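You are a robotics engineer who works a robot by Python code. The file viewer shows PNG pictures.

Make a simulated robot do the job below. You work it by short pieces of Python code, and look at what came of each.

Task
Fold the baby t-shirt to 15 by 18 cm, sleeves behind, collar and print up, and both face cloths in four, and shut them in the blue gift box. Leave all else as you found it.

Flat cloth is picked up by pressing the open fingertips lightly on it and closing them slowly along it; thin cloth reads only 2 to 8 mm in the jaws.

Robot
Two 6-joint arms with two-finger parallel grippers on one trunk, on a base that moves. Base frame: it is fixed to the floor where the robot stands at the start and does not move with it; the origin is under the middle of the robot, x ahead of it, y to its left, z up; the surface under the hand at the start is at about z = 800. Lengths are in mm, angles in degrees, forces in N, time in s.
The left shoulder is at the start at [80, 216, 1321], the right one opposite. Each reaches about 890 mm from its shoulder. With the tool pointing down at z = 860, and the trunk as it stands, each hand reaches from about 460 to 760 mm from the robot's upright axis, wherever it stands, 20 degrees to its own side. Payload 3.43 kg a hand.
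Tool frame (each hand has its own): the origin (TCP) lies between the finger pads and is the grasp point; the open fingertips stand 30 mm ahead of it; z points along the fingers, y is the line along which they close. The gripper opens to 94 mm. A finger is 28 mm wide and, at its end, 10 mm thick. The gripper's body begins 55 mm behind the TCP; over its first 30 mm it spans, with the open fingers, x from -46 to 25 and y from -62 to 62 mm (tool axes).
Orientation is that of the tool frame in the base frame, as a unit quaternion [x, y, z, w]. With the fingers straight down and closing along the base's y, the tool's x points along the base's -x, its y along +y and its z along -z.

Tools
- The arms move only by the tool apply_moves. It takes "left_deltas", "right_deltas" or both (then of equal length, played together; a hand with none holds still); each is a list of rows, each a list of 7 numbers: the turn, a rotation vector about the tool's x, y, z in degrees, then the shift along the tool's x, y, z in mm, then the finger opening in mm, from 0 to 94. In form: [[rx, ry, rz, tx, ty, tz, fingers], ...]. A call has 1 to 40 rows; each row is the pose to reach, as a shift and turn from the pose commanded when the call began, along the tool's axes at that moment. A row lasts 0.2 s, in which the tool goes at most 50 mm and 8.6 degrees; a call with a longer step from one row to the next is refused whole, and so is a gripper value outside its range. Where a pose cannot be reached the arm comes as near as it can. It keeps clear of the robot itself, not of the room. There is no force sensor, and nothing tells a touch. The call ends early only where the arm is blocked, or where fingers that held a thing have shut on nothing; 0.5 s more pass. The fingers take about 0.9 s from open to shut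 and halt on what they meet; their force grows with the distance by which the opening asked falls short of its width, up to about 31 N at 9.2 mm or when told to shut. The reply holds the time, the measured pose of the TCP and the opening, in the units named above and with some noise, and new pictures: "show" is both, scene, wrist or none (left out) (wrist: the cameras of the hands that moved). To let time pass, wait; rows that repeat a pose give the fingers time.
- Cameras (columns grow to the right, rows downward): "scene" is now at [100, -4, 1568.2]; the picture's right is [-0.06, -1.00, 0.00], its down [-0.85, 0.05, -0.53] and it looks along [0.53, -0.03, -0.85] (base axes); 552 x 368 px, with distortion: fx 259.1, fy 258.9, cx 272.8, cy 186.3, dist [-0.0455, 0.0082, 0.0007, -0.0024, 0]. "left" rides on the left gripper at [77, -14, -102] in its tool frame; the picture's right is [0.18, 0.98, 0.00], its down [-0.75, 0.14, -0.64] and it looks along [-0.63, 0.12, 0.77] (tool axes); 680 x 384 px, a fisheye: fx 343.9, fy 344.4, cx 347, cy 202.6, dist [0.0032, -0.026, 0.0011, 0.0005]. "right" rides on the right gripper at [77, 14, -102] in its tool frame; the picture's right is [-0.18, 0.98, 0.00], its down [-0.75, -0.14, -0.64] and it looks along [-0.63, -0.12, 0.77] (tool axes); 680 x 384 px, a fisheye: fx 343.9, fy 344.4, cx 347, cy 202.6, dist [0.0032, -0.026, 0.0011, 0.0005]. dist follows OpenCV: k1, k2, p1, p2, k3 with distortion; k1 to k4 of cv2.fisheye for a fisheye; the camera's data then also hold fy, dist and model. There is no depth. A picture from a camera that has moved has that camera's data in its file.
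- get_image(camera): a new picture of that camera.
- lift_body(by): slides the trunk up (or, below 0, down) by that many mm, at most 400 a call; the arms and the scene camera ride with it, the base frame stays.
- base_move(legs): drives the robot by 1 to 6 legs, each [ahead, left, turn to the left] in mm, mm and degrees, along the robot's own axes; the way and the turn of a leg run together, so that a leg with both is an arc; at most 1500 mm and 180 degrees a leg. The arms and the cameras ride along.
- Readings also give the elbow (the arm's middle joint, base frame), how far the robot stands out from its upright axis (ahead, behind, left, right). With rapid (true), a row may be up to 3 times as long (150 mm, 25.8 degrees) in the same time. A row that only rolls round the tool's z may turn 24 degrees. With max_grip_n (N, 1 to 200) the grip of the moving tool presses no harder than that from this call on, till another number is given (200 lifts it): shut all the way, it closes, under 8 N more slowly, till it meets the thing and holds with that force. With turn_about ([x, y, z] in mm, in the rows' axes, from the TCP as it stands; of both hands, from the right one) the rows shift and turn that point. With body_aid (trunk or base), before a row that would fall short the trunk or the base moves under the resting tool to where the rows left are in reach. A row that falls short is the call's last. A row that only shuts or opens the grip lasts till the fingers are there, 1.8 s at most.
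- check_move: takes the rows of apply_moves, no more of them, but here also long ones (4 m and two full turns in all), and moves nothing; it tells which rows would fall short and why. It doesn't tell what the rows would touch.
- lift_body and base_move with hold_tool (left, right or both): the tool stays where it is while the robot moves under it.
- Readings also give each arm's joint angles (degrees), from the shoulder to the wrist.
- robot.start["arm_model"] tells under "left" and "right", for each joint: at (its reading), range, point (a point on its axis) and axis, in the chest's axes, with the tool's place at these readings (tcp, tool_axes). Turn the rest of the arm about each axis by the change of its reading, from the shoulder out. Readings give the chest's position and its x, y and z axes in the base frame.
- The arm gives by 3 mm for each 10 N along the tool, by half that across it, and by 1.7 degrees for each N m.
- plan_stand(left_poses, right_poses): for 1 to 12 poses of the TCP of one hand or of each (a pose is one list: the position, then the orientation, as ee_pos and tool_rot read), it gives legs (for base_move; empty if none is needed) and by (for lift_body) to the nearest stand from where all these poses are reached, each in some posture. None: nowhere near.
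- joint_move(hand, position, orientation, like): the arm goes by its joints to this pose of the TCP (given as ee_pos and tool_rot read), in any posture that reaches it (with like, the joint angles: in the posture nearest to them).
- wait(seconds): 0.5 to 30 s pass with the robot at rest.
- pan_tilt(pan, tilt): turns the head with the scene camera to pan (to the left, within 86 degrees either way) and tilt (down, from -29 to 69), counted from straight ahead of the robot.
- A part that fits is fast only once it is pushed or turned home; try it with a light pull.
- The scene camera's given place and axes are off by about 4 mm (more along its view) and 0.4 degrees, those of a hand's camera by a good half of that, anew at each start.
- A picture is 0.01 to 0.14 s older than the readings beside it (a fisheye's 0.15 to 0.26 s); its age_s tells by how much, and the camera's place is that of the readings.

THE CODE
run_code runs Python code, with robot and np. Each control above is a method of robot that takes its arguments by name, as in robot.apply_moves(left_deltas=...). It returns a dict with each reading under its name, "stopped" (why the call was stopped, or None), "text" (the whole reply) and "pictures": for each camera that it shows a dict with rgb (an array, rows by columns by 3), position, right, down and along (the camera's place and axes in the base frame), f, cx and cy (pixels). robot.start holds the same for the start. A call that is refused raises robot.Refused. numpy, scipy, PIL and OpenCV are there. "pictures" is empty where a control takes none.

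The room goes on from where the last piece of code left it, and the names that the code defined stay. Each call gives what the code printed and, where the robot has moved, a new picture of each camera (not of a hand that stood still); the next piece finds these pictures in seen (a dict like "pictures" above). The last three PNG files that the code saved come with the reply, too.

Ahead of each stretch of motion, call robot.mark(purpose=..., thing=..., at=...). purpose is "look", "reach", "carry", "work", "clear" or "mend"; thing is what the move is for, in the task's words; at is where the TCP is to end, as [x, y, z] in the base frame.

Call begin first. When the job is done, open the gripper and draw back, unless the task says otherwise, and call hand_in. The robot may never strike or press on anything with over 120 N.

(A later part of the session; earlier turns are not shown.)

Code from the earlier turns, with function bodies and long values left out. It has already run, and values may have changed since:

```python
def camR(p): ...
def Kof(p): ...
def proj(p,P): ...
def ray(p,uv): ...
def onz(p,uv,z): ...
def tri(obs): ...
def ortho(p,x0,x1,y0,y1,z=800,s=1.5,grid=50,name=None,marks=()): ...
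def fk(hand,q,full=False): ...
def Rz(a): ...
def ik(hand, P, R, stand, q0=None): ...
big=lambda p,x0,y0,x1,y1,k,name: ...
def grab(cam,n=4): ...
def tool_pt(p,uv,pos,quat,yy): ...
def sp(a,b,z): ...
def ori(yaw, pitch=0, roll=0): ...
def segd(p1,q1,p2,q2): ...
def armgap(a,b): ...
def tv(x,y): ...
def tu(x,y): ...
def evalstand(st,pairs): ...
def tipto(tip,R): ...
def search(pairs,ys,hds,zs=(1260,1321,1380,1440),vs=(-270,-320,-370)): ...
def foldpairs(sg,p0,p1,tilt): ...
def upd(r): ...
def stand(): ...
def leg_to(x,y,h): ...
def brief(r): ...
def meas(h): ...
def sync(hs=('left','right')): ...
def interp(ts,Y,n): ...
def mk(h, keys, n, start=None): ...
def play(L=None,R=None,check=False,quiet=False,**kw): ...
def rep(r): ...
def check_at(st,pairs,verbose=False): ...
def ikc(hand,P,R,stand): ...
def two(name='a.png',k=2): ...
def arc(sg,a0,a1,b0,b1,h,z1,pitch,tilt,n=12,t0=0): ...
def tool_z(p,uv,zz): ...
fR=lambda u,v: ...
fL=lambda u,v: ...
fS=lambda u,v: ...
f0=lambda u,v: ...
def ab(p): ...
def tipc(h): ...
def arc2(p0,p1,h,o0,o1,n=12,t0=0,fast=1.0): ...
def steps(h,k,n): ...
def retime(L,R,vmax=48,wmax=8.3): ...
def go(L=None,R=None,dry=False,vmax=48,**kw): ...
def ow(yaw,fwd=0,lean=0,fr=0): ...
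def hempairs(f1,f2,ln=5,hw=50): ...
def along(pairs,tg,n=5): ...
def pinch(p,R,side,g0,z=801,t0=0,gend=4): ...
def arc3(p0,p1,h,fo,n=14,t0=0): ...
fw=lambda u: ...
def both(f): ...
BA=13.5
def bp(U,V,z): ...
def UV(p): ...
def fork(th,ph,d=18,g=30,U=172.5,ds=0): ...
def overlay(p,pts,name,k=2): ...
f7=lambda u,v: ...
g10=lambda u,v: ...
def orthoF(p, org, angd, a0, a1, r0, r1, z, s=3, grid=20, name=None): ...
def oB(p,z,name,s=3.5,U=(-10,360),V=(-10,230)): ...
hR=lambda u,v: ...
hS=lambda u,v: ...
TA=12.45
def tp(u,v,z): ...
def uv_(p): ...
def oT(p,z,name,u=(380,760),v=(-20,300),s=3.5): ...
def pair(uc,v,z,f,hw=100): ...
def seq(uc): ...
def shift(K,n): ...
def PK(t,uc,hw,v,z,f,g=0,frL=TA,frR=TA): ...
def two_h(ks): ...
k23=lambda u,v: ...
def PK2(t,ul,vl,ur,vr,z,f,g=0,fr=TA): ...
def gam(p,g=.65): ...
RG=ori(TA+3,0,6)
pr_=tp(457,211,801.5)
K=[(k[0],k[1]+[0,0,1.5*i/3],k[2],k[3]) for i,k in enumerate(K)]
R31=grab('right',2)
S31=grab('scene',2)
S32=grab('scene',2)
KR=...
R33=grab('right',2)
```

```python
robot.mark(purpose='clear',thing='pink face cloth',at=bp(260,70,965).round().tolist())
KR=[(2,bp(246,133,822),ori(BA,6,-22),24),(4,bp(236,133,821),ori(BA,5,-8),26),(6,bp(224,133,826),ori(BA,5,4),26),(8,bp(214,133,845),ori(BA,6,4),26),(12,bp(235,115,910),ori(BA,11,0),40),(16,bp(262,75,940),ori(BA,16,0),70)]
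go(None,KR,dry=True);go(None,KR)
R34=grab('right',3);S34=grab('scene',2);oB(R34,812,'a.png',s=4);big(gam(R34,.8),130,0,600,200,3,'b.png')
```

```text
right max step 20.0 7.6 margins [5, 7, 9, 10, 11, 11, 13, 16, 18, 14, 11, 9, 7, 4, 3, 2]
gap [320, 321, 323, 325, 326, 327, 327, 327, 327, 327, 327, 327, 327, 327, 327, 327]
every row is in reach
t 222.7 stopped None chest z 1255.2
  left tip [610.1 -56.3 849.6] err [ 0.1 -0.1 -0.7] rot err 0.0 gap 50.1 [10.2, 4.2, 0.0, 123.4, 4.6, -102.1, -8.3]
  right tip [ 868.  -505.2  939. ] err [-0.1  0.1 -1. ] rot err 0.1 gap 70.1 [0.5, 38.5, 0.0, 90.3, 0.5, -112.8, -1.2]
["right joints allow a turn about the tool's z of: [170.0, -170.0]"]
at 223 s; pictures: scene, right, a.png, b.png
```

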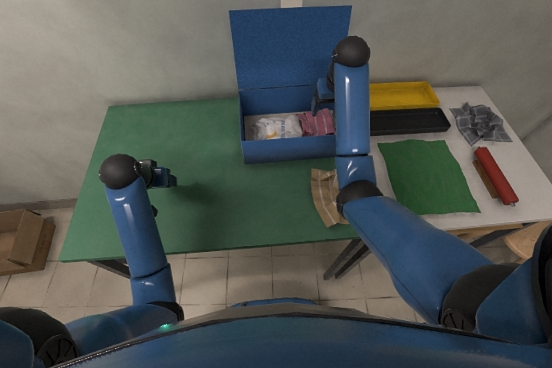

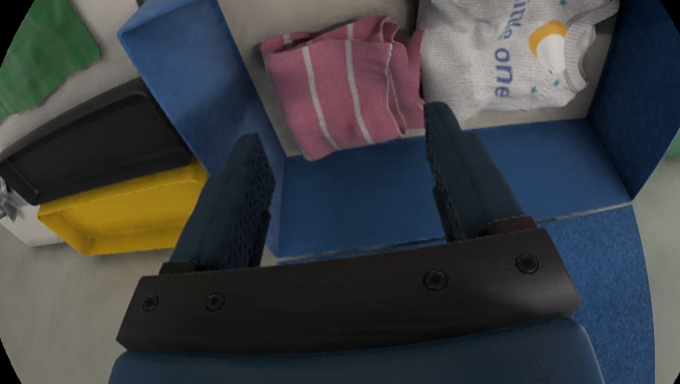

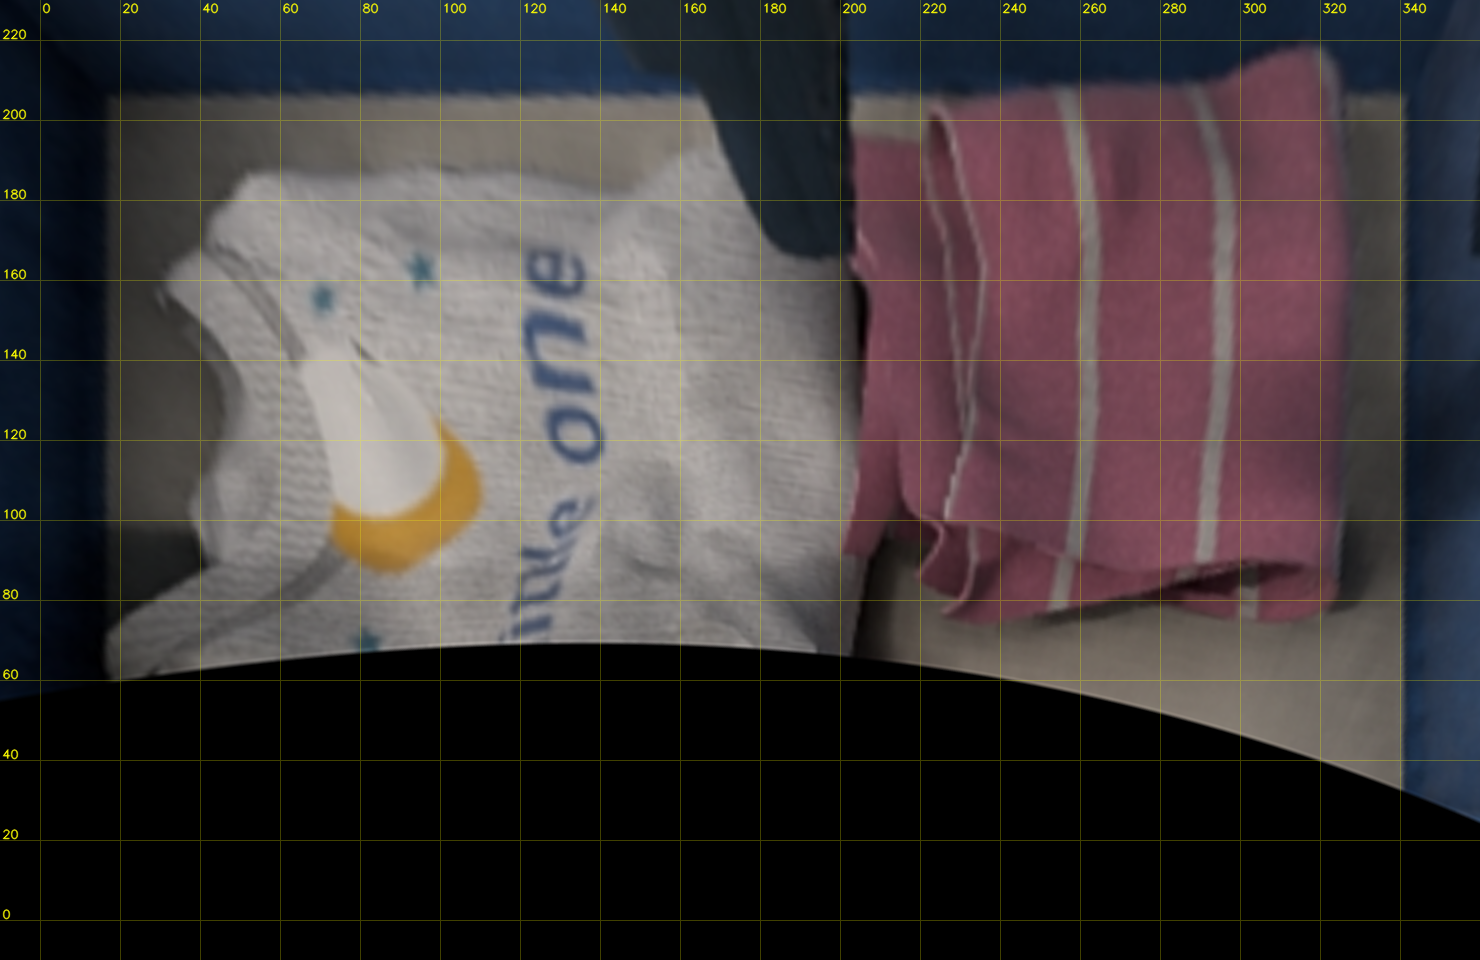

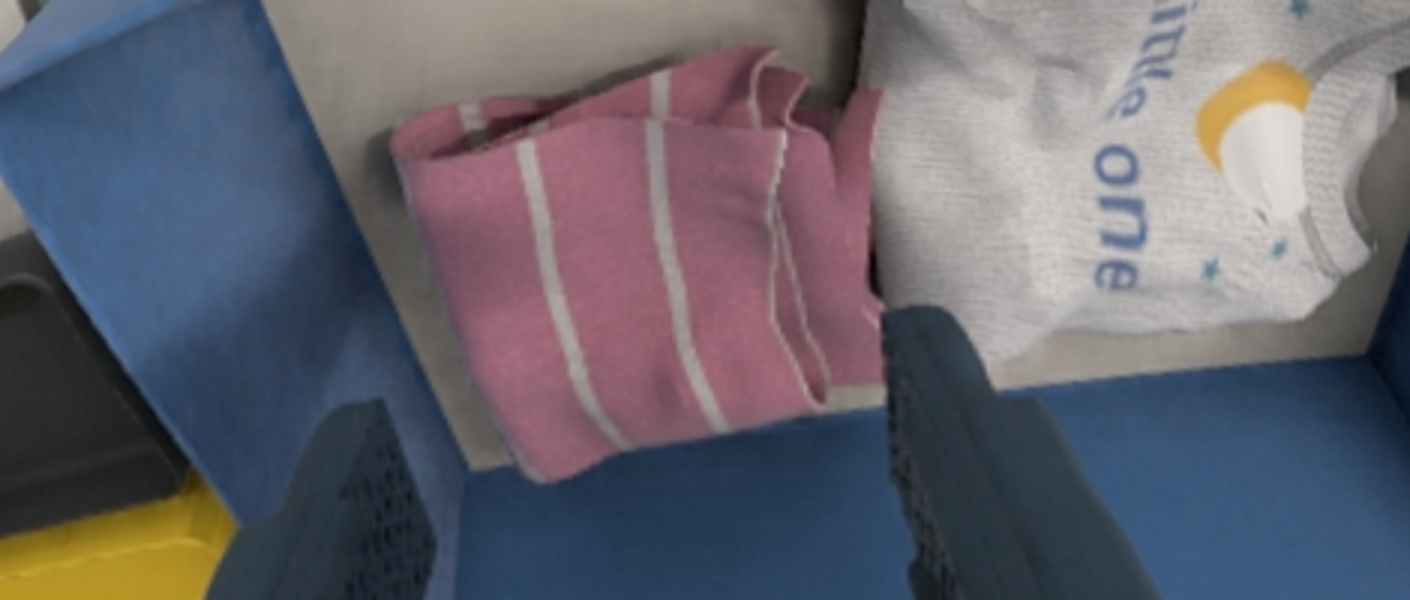

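```python
robot.mark(purpose='mend',thing='pink face cloth',at=bp(238,140,840).round().tolist())
go(None,[(7,bp(240,128,862),ori(BA,3,0),40)])
R35=grab('right',3);oB(R35,812,'a.png',s=6,U=(170,360),V=(50,230));big(gam(R35,.8),170,0,490,230,4,'b.png')
```

```text
t 224.5 stopped None chest z 1255.2
  left tip [610.  -56.3 849.6] err [ 0.  -0.1 -0.7] rot err 0.0 gap 50.1 [10.2, 4.2, 0.0, 123.4, 4.6, -102.1, -8.3]
  right tip [ 913.6 -471.7  861.4] err [-0.8 -0.2 -0.6] rot err 0.2 gap 40.2 [-1.8, 52.8, 0.0, 49.3, 0.0, -99.0, 0.8]
["right joints allow a turn about the tool's z of: [170.0, -170.0]"]
at 224 s; pictures: scene, right, a.png, b.png
```

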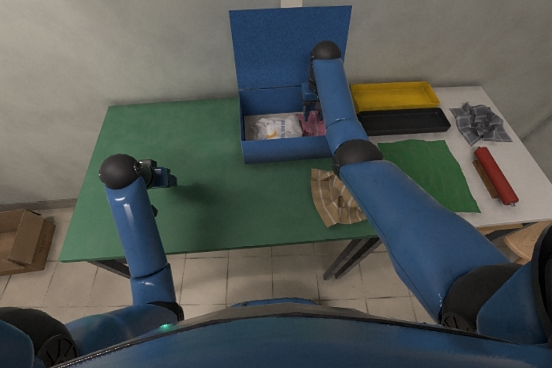

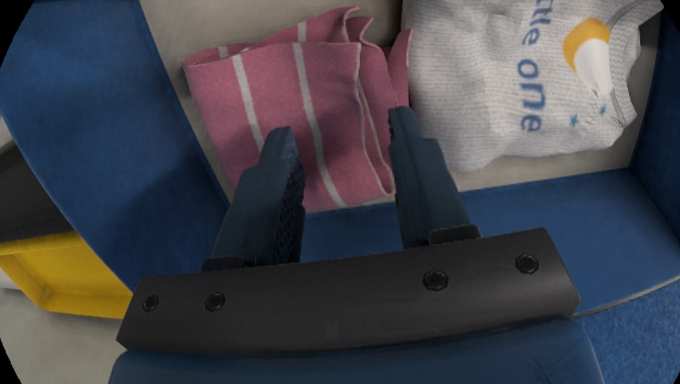

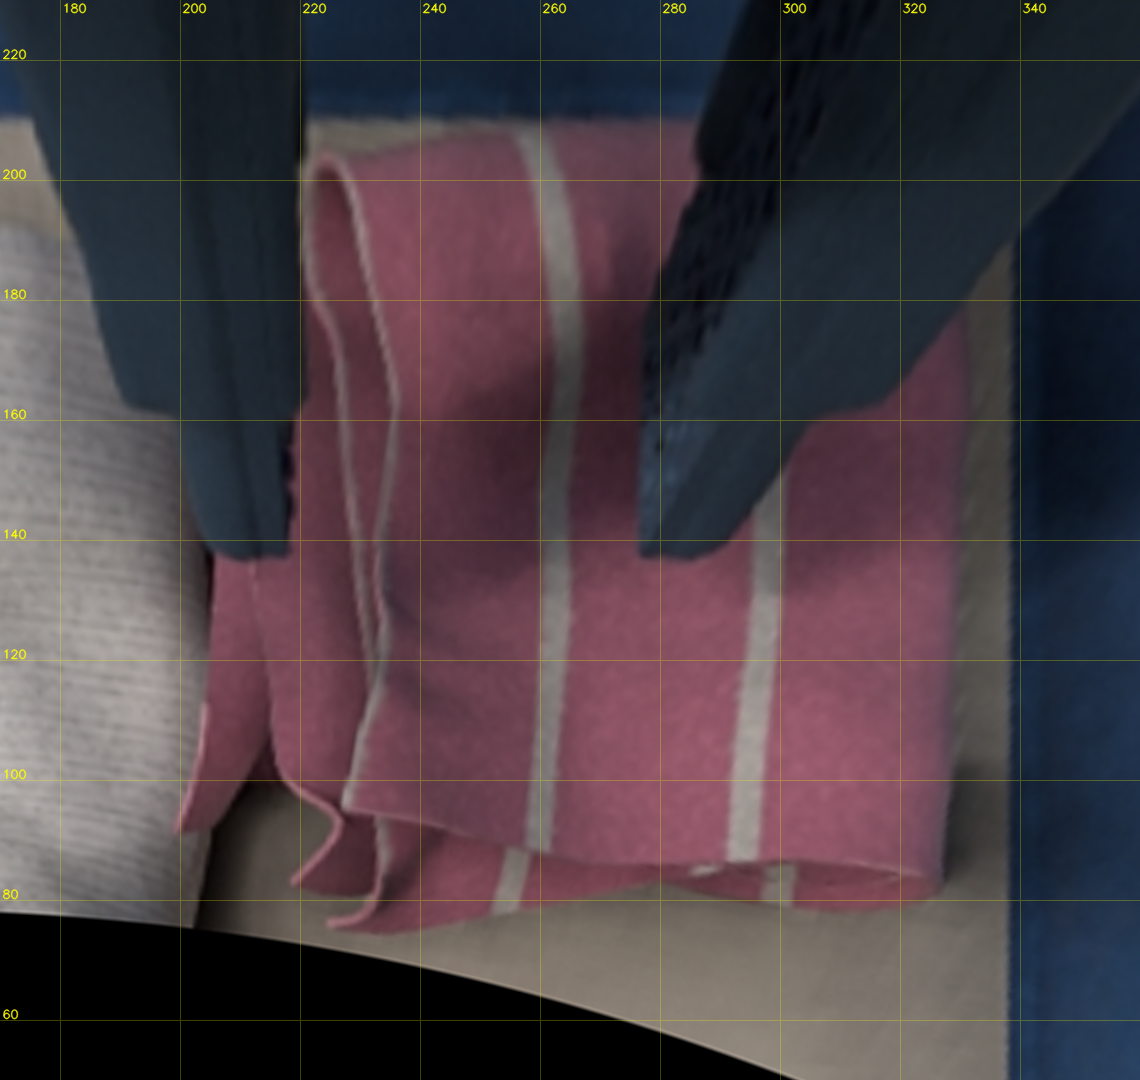

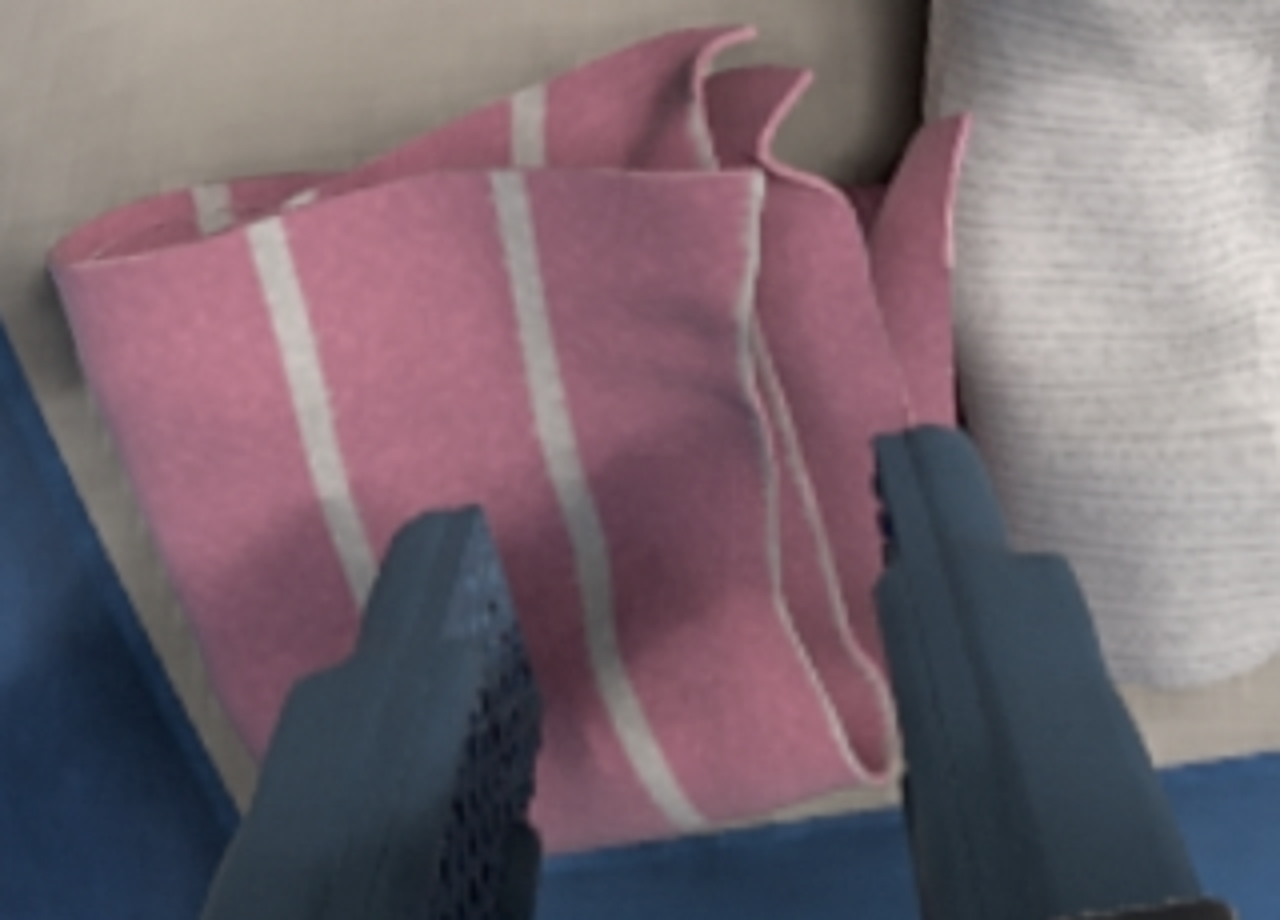

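```python
import inspect
ps=grab('scene',4); pr=grab('right',4)
oB(ps,815,'a.png',3,(-20,380),(-20,260))
from PIL import Image
Image.fromarray(pr['rgb']).resize((1360,768)).save('b.png')
Image.fromarray(ps['rgb']).resize((1104,736)).save('c.png')
```

```text
at 224 s; pictures: a.png, b.png, c.png
```

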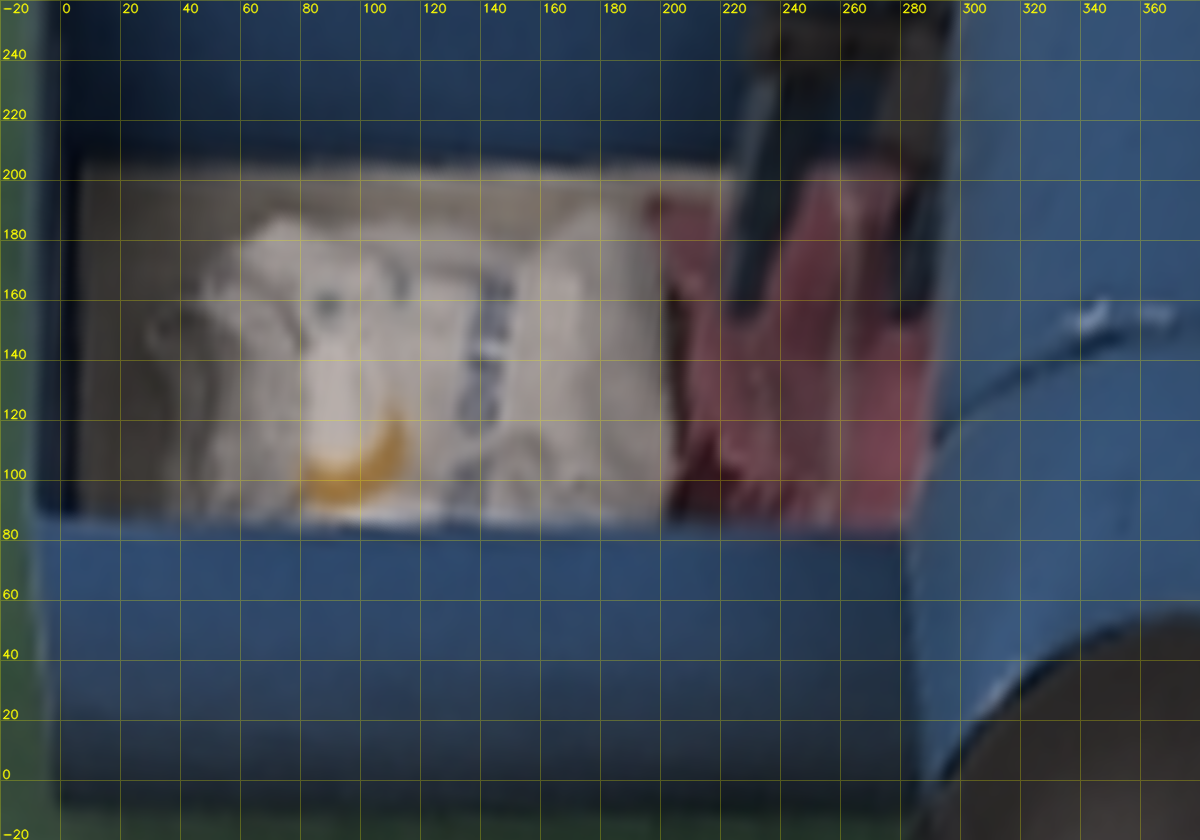

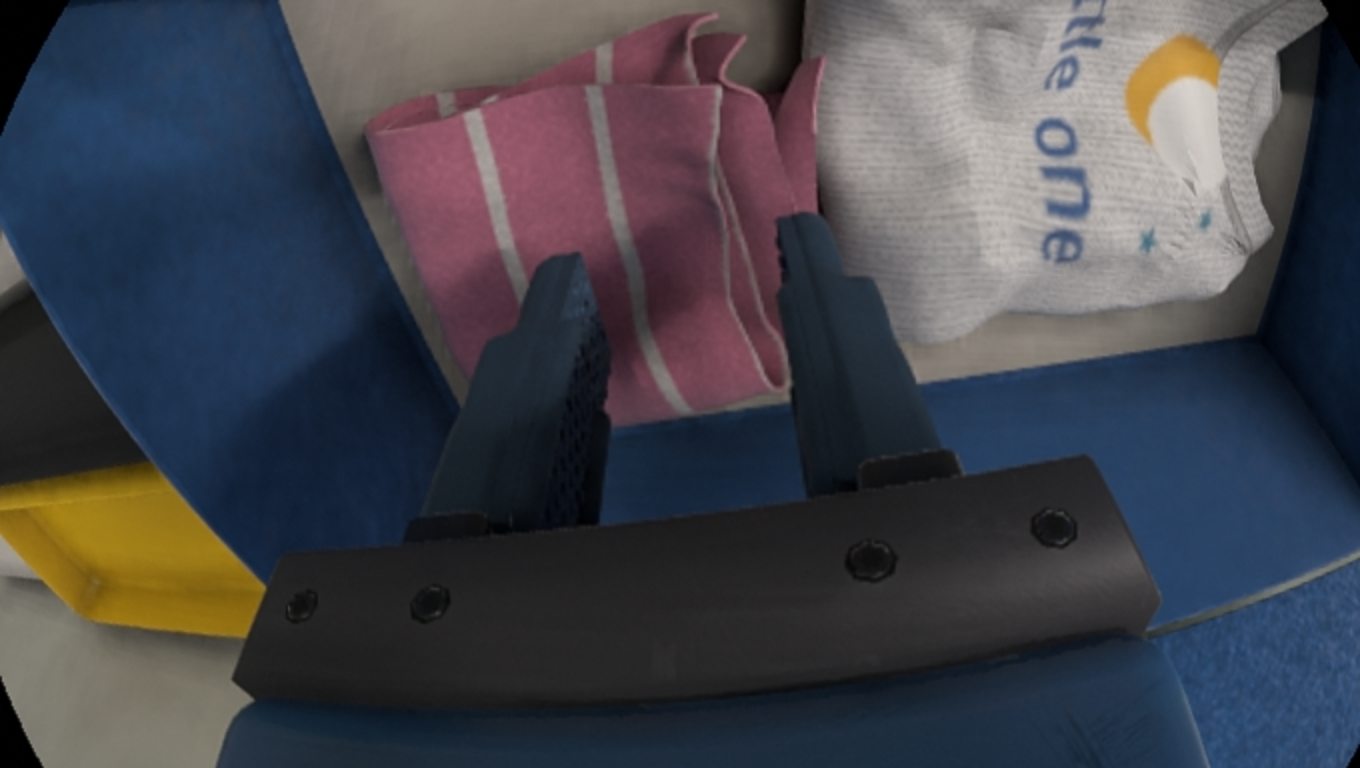

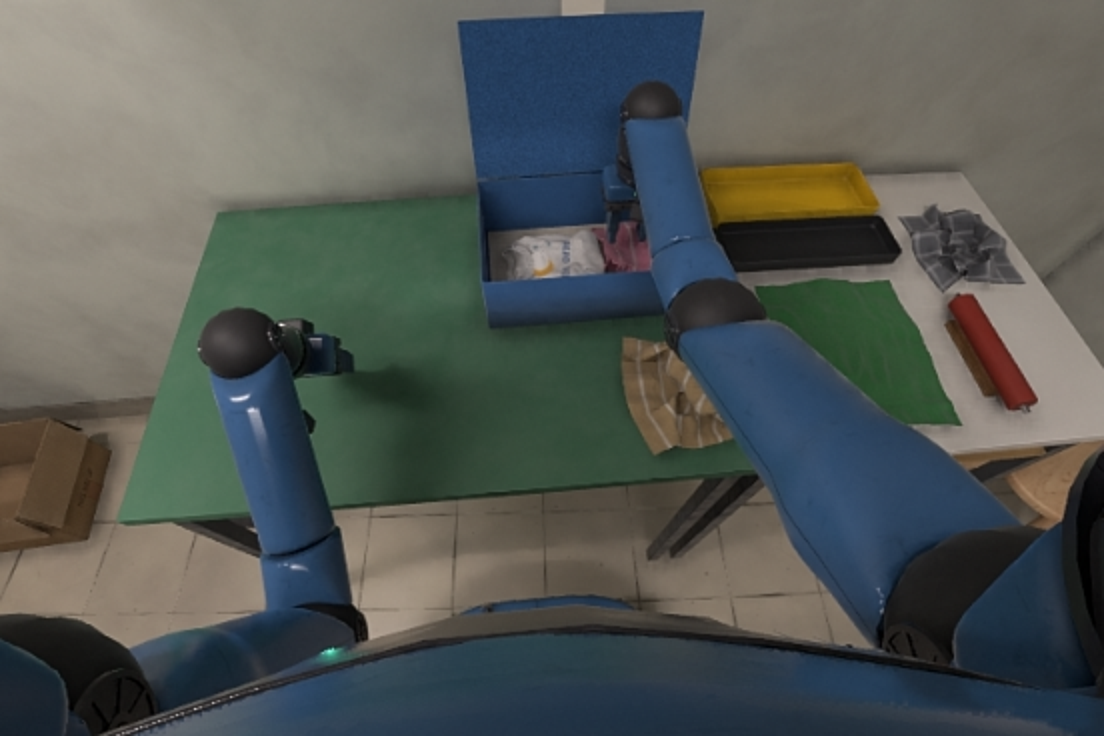

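```python
pA=pr
R0=ori(BA,3,0)
robot.mark(purpose='mend',thing='pink face cloth',at=list(map(float,tipto(bp(238,140,824),R0)[0])))
r=go(R=[(3,bp(238,140,824),R0,36)])
pB=grab('right',4)
Image.fromarray(pB['rgb']).resize((1360,768),Image.BICUBIC).save('b.png')
big(pA,280,0,460,220,5,'a.png')
big(pB,280,0,460,220,5,'c.png')
print(pA['position'],pB['position'],UV(pA['position']),UV(pB['position']))
```

```text
t 225.9 stopped None chest z 1255.2
  left tip [610.1 -56.3 849.5] err [ 0.1 -0.1 -0.8] rot err 0.0 gap 50.1 [10.2, 4.2, 0.0, 123.4, 4.6, -102.1, -8.3]
  right tip [ 925.4 -466.6  822.8] err [-0.3  0.1 -1.2] rot err 0.1 gap 33.1 [-2.0, 57.1, 0.0, 33.9, 0.0, -88.0, 0.9]
["right joints allow a turn about the tool's z of: [170.0, -170.0]"]
[ 828.  -477.6  989. ] [ 840.1 -472.5  950.8] [225.8  42.5 989. ] [223.6  55.4 950.8]
at 226 s; pictures: scene, right, b.png, a.png, c.png
```

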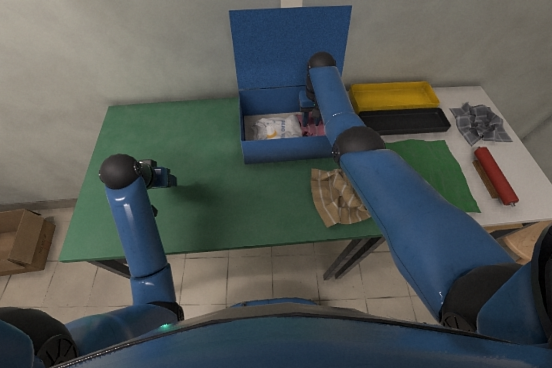

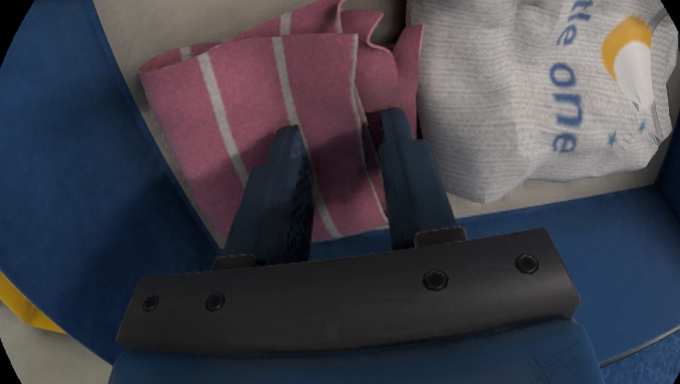

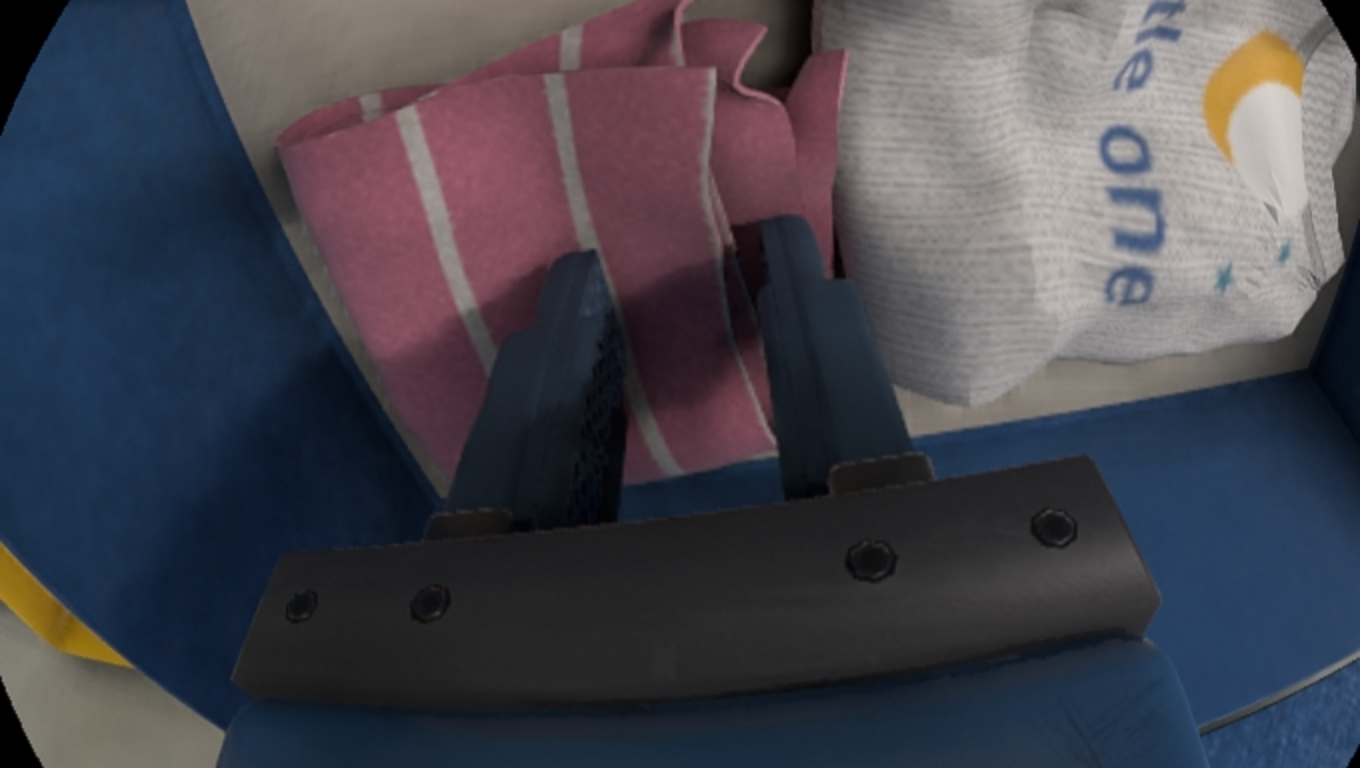

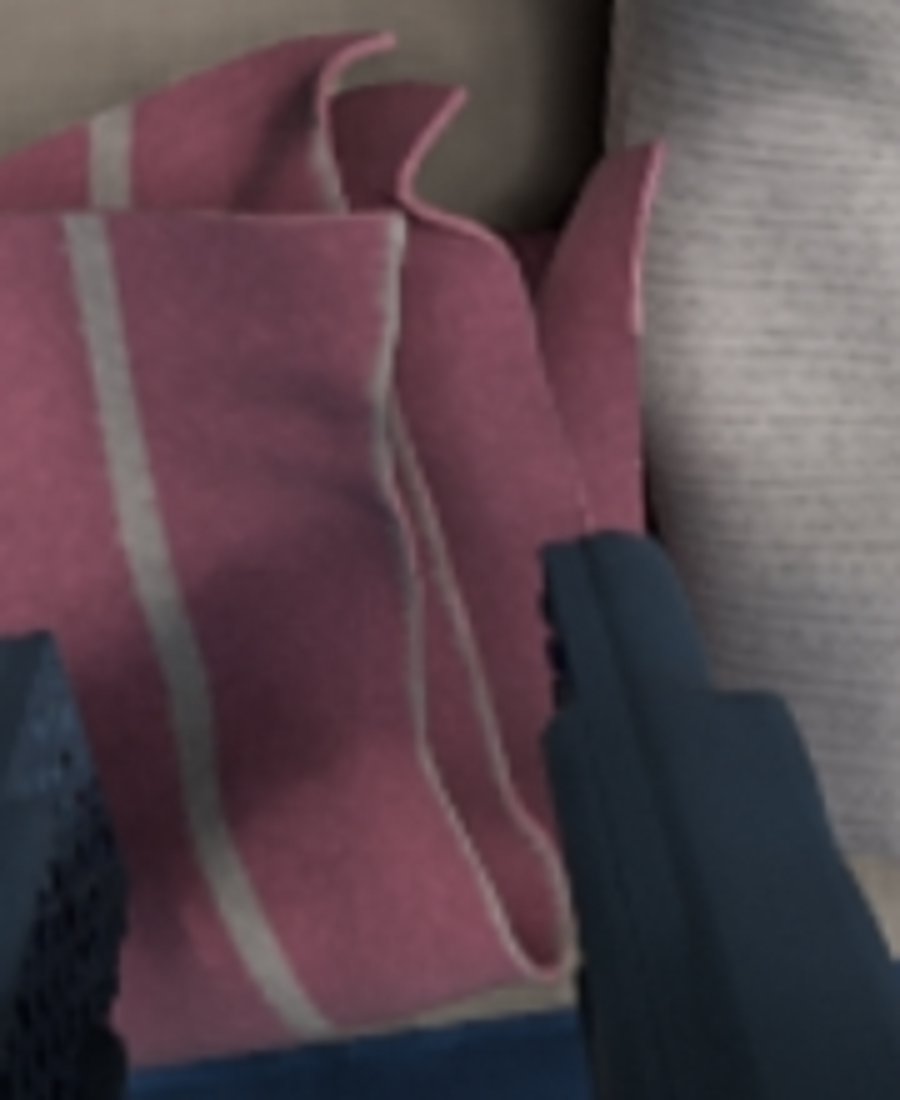

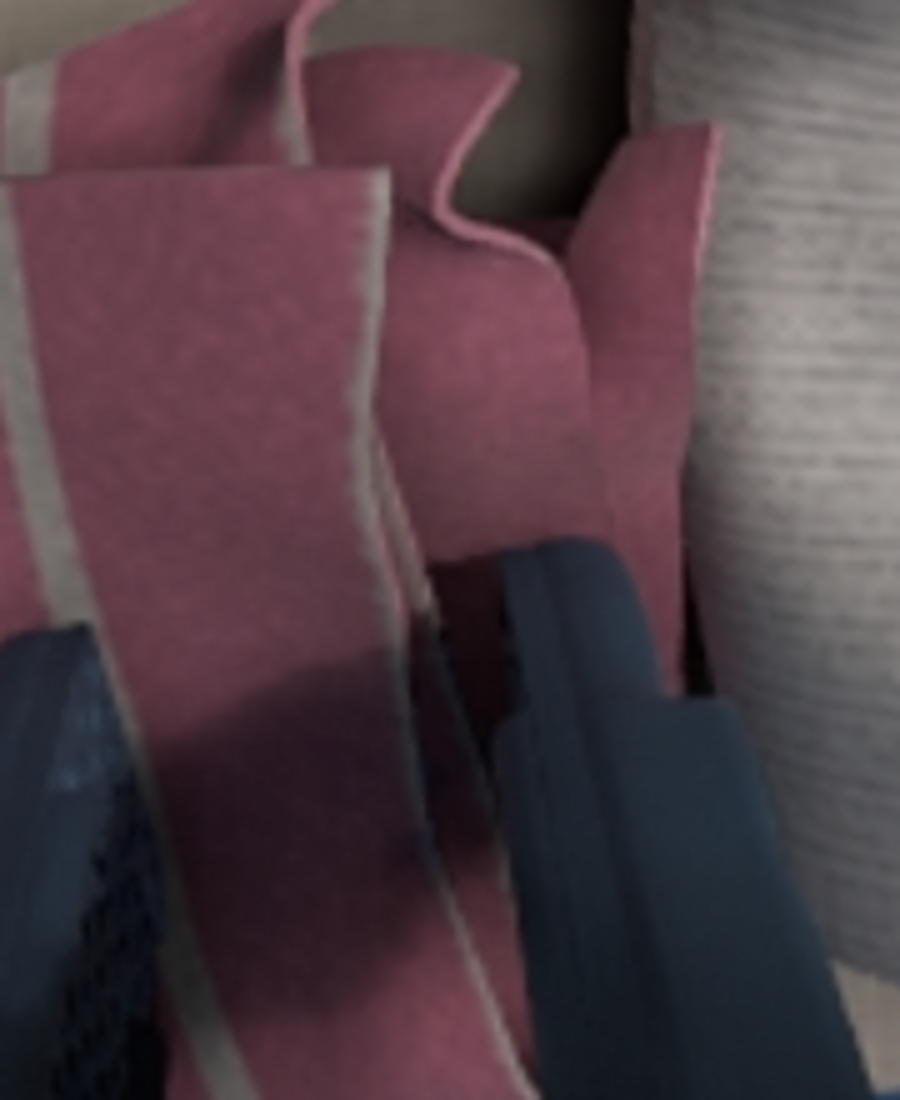

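```python
c=lambda x,y:np.array([280+(x+.5)/5-.5,(y+.5)/5-.5])
c2=lambda x,y:np.array([(x+.5)/2-.5,(y+.5)/2-.5])
for n,a,b in [('top corner',c(402,214),c(389,169)),('3rd corner',c(465,90),c(517,68)),('bottom corner',c(662,143),c(720,124)),('kink',c(425,755),c(425,855)),('3rd bend',c(400,190),c(440,212)),('3rd bend2',c(500,243),c(553,260)),
  ('stripe1 near',c2(594,86),c2(554,74)),('stripe2 near',c2(472,111),c2(405,109)),('crease near',c2(365,131),c2(277,146)),('stripe1 far',c2(685,413),c2(673,473)),('stripe1 2nd',c(112,108),c(32,65))]:
    X,e=tri([(pA,a),(pB,b)]);print(n,UV(X),e)
# edges on planes
for z in(808,814,820):
    print(z,'top',[UV(onz(pB,[c(x,y)],z)[0])[:2] for x,y in[(365,420),(400,640),(425,855),(525,1085)]])
    print(z,'2nd',[UV(onz(pB,[c(x,y)],z)[0])[:2] for x,y in[(378,440),(430,610),(490,800)]])
    print(z,'3rd',[UV(onz(pB,[c(x,y)],z)[0])[:2] for x,y in[(585,370),(610,530)]])
```

```text
top corner [225.3  70.5 894.4] [array([ 3.9, -1. ]), array([-6.7,  1.8])]
3rd corner [222.3  59.4 923.2] [array([5.3, 9. ]), array([-13.1, -21.9])]
bottom corner [202.8  84.9 837.6] [array([0.6, 1.2]), array([-0.8, -1.6])]
kink [236.1 180.7 788. ] [array([1.5, 0. ]), array([-1.7, -0. ])]
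3rd bend [ 225.3   18.2 1075.5] [array([-279.7, 3598.6]), array([-455.7, 3576.9])]
3rd bend2 [224.8  49.9 966.6] [array([-0.5,  2.2]), array([-992.7, 3461.1])]
stripe1 near [260.1  89.7 803.7] [array([ 0.9, -2.2]), array([-1. ,  2.7])]
stripe2 near [296.3  87.8 803.1] [array([ 0.3, -2.1]), array([-0.3,  2.6])]
crease near [324.6  81.6 815.3] [array([-0. , -0.5]), array([0. , 0.6])]
stripe1 far [258.2 207.9 812.5] [array([0.6, 0.1]), array([-0.7, -0.2])]
stripe1 2nd [258.4  83.7 777.9] [array([ 0.9, -1.4]), array([-1.1,  1.7])]
808 top [array([231.2, 116.1]), array([232. , 139.3]), array([233.7, 165.5]), array([227.2, 201.6])]
808 2nd [array([230.4, 118.2]), array([228.6, 136.5]), array([226. , 159.7])]
808 3rd [array([211.3, 114.5]), array([210.8, 130.9])]
814 top [array([230.9, 113.5]), array([231.6, 135.8]), array([233.2, 160.9]), array([227. , 195.5])]
814 2nd [array([230.1, 115.6]), array([228.4, 133.1]), array([225.9, 155.3])]
814 3rd [array([211.8, 112. ]), array([211.3, 127.7])]
820 top [array([230.6, 111. ]), array([231.3, 132.2]), array([232.8, 156.2]), array([226.9, 189.3])]
820 2nd [array([229.8, 112.9]), array([228.2, 129.7]), array([225.8, 150.9])]
820 3rd [array([212.3, 109.6]), array([211.9, 124.6])]
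at 226 s; pictures: none, as the robot has not moved
```

```python
p=bp(238,148,810.5)
ks=[(2,p,R0,36)]+pinch(p,R0,-1,36,z=810.5,t0=2)
r=go(R=ks)
pC=grab('right',4)
Image.fromarray(pC['rgb']).resize((1360,768),Image.BICUBIC).save('b.png')
big(pC,260,0,460,220,5,'c.png')
print(UV(tipc('right')))
```

```text
t 229.0 stopped None chest z 1255.7
  left tip [609.7 -56.1 849.5] err [-0.3  0.1 -0.8] rot err 0.1 gap 50.1 [10.2, 4.2, 0.0, 123.4, 4.6, -102.0, -8.3]
  right tip [ 937.5 -479.4  811.9] err [0.3 1.  1.4] rot err 0.3 gap 4.0 [-0.5, 64.1, 0.0, 17.3, 0.3, -78.1, -0.7]
["right joints allow a turn about the tool's z of: [170.0, -170.0]"]
[254.  148.  810.5]
at 231 s; pictures: scene, right, b.png, c.png
```

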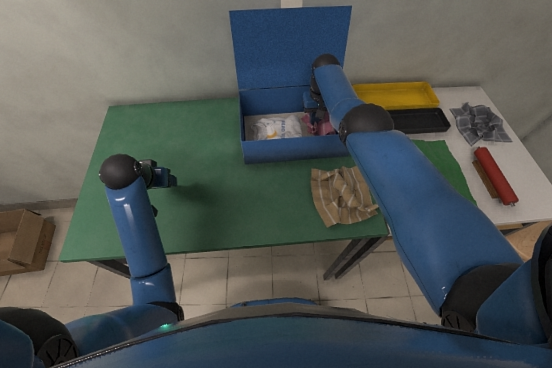

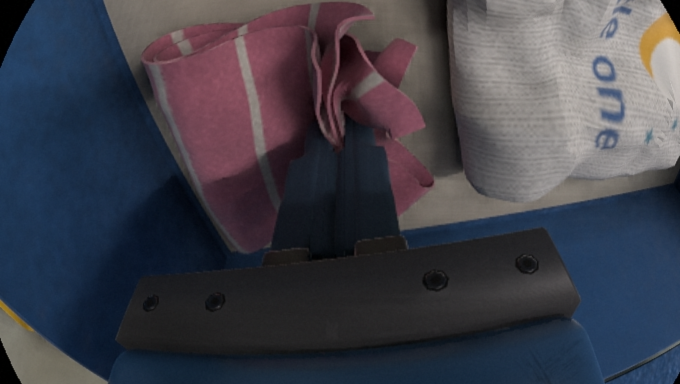

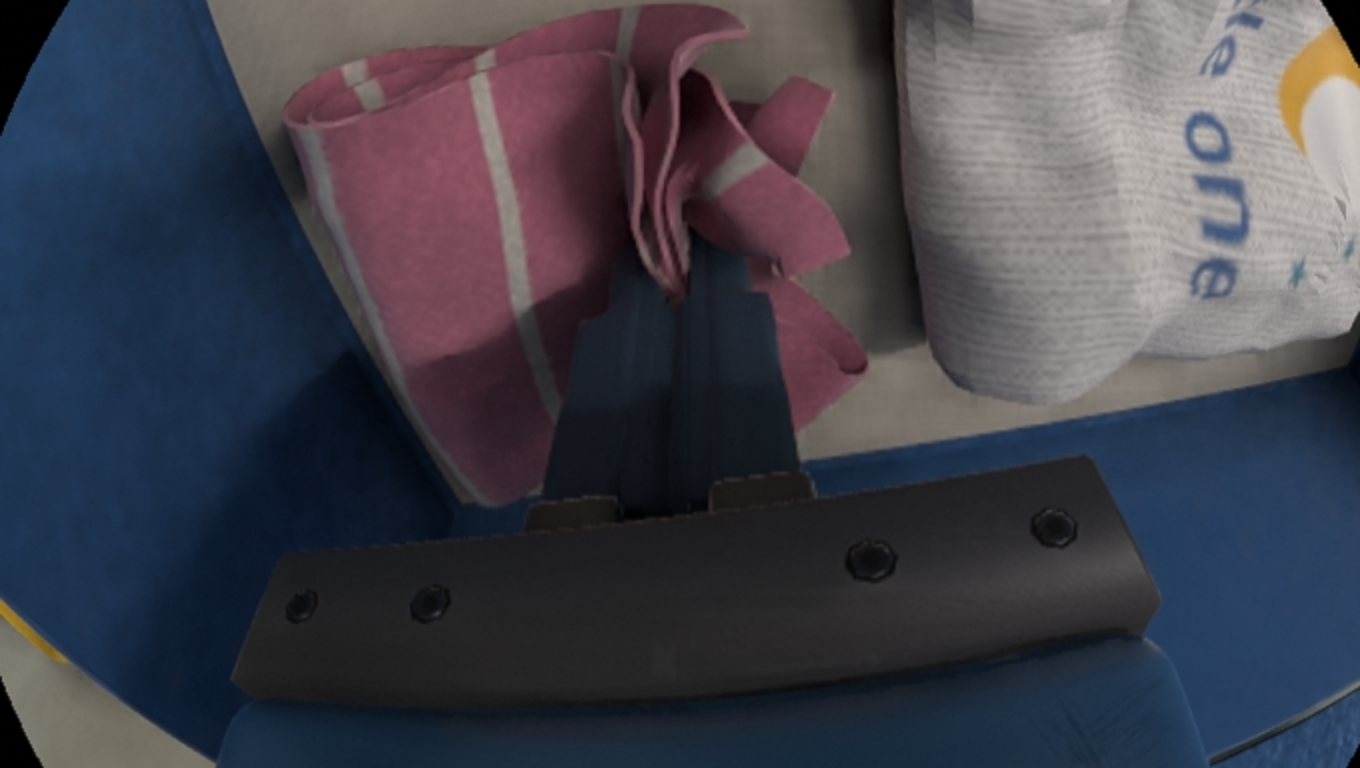

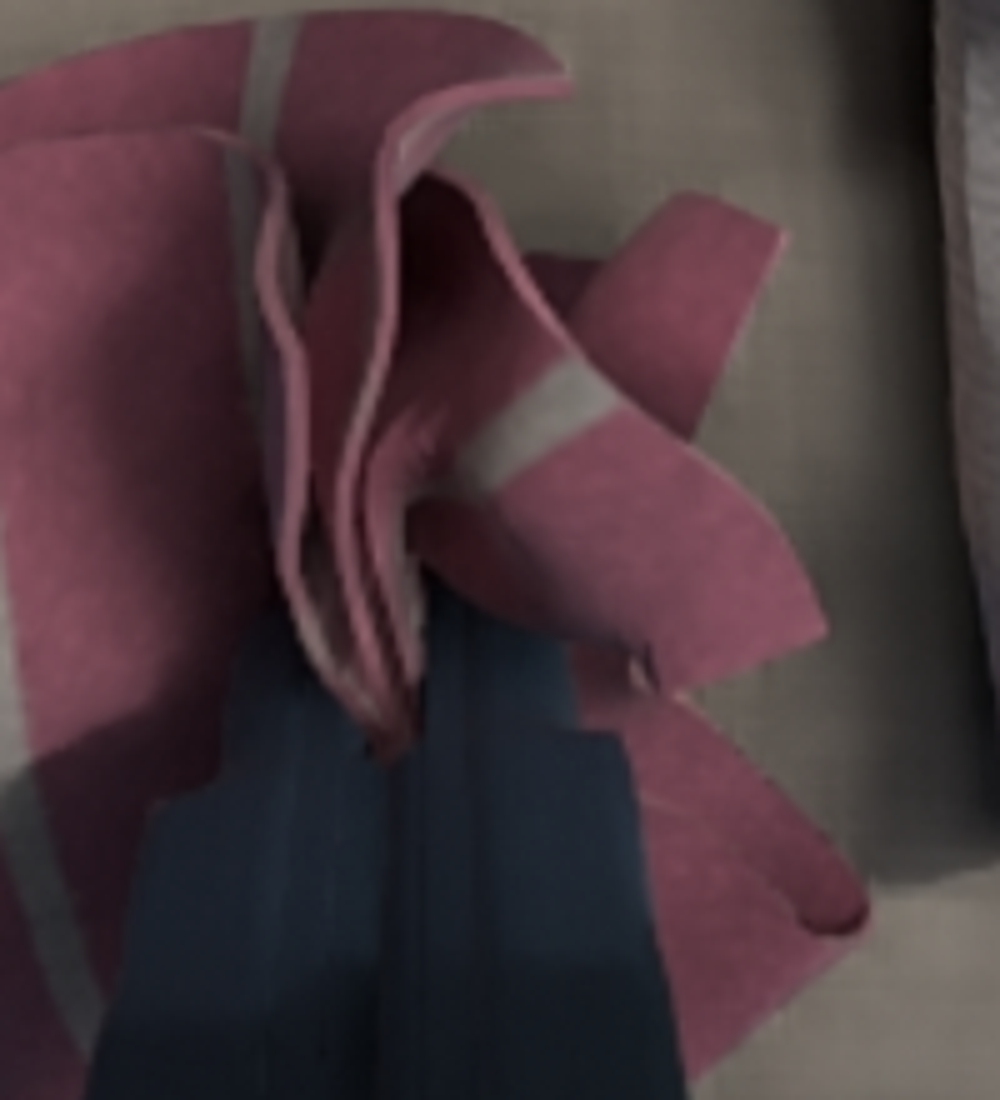

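```python
oB(pC,812,'a.png',6,(190,350),(50,220))
oB(pB,812,'b.png',6,(190,350),(50,220))
ps=grab('scene',6); oB(ps,815,'c.png',5,(170,350),(50,230))
```

```text
at 236 s; pictures: a.png, b.png, c.png
```

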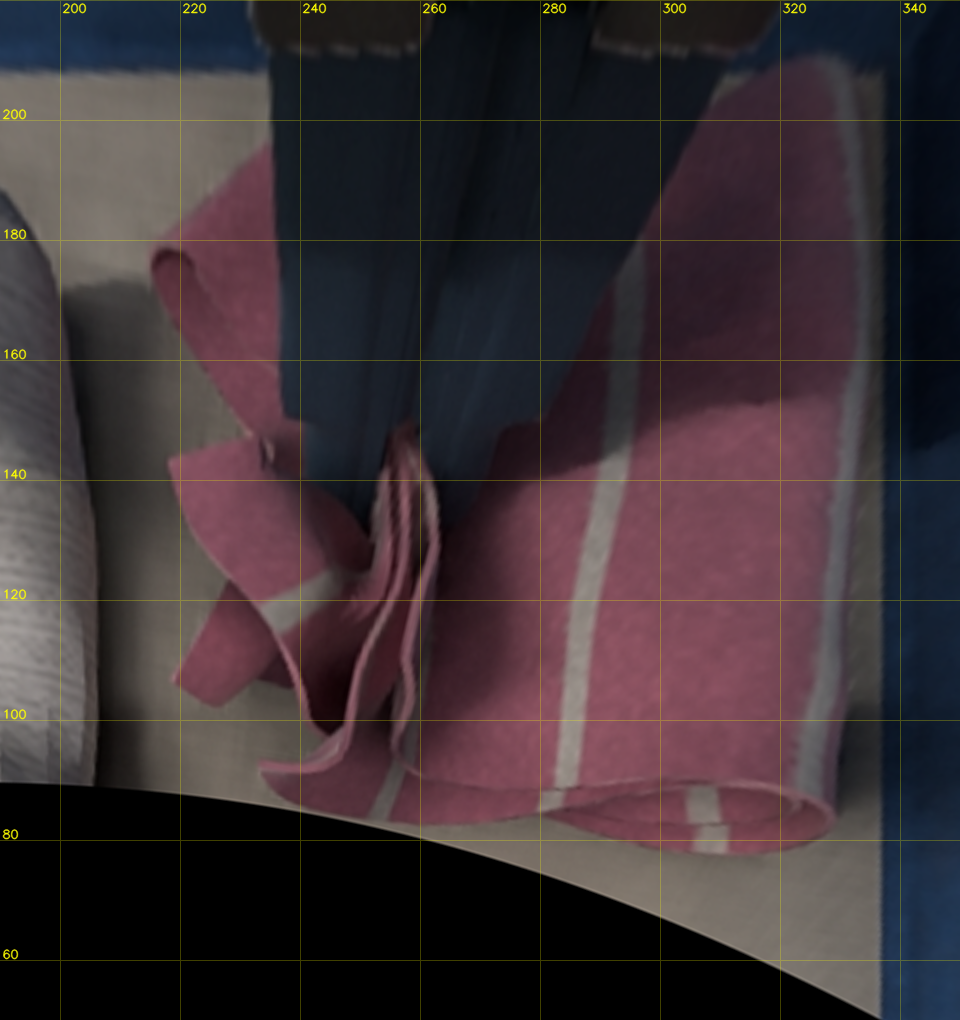

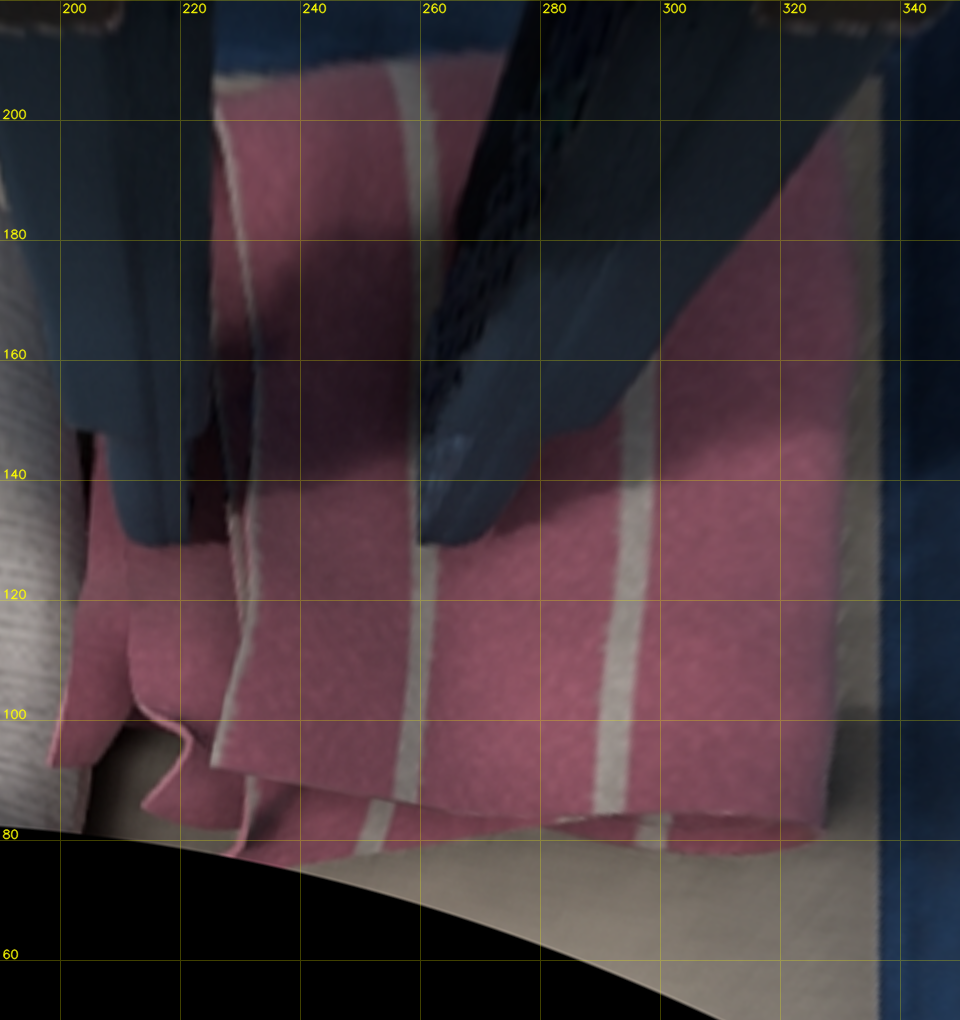

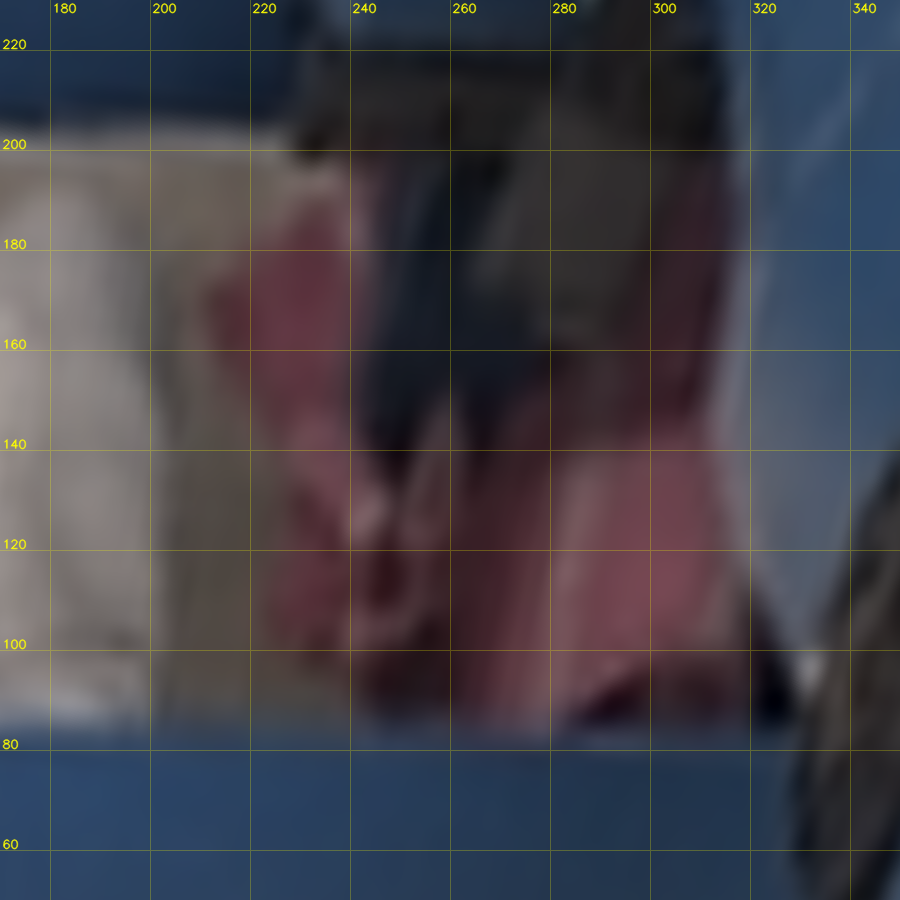

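```python
ks=[(1,bp(253,148,810.5),R0,13),(2,bp(249,148,810.5),R0,20),(4,bp(243,148,810.5),R0,28),(5,bp(242,148,812),R0,28),(7,bp(240,140,835),R0,34),(9,bp(244,130,866),R0,40)]
r=go(R=ks)
pD=grab('right',4)
Image.fromarray(pD['rgb']).resize((1360,768),Image.BICUBIC).save('b.png')
oB(pD,812,'a.png',6,(190,350),(50,220))
```

```text
t 238.6 stopped None chest z 1254.6
  left tip [610.1 -56.3 849.6] err [ 0.1 -0.1 -0.7] rot err 0.0 gap 50.1 [10.2, 4.3, 0.0, 123.5, 4.6, -102.2, -8.3]
  right tip [ 916.6 -475.1  865. ] err [-0.8 -0.2 -1. ] rot err 0.3 gap 40.2 [-1.4, 53.5, 0.0, 48.8, 0.2, -99.1, 0.3]
["right joints allow a turn about the tool's z of: [170.0, -170.0]"]
at 239 s; pictures: scene, right, b.png, a.png
```

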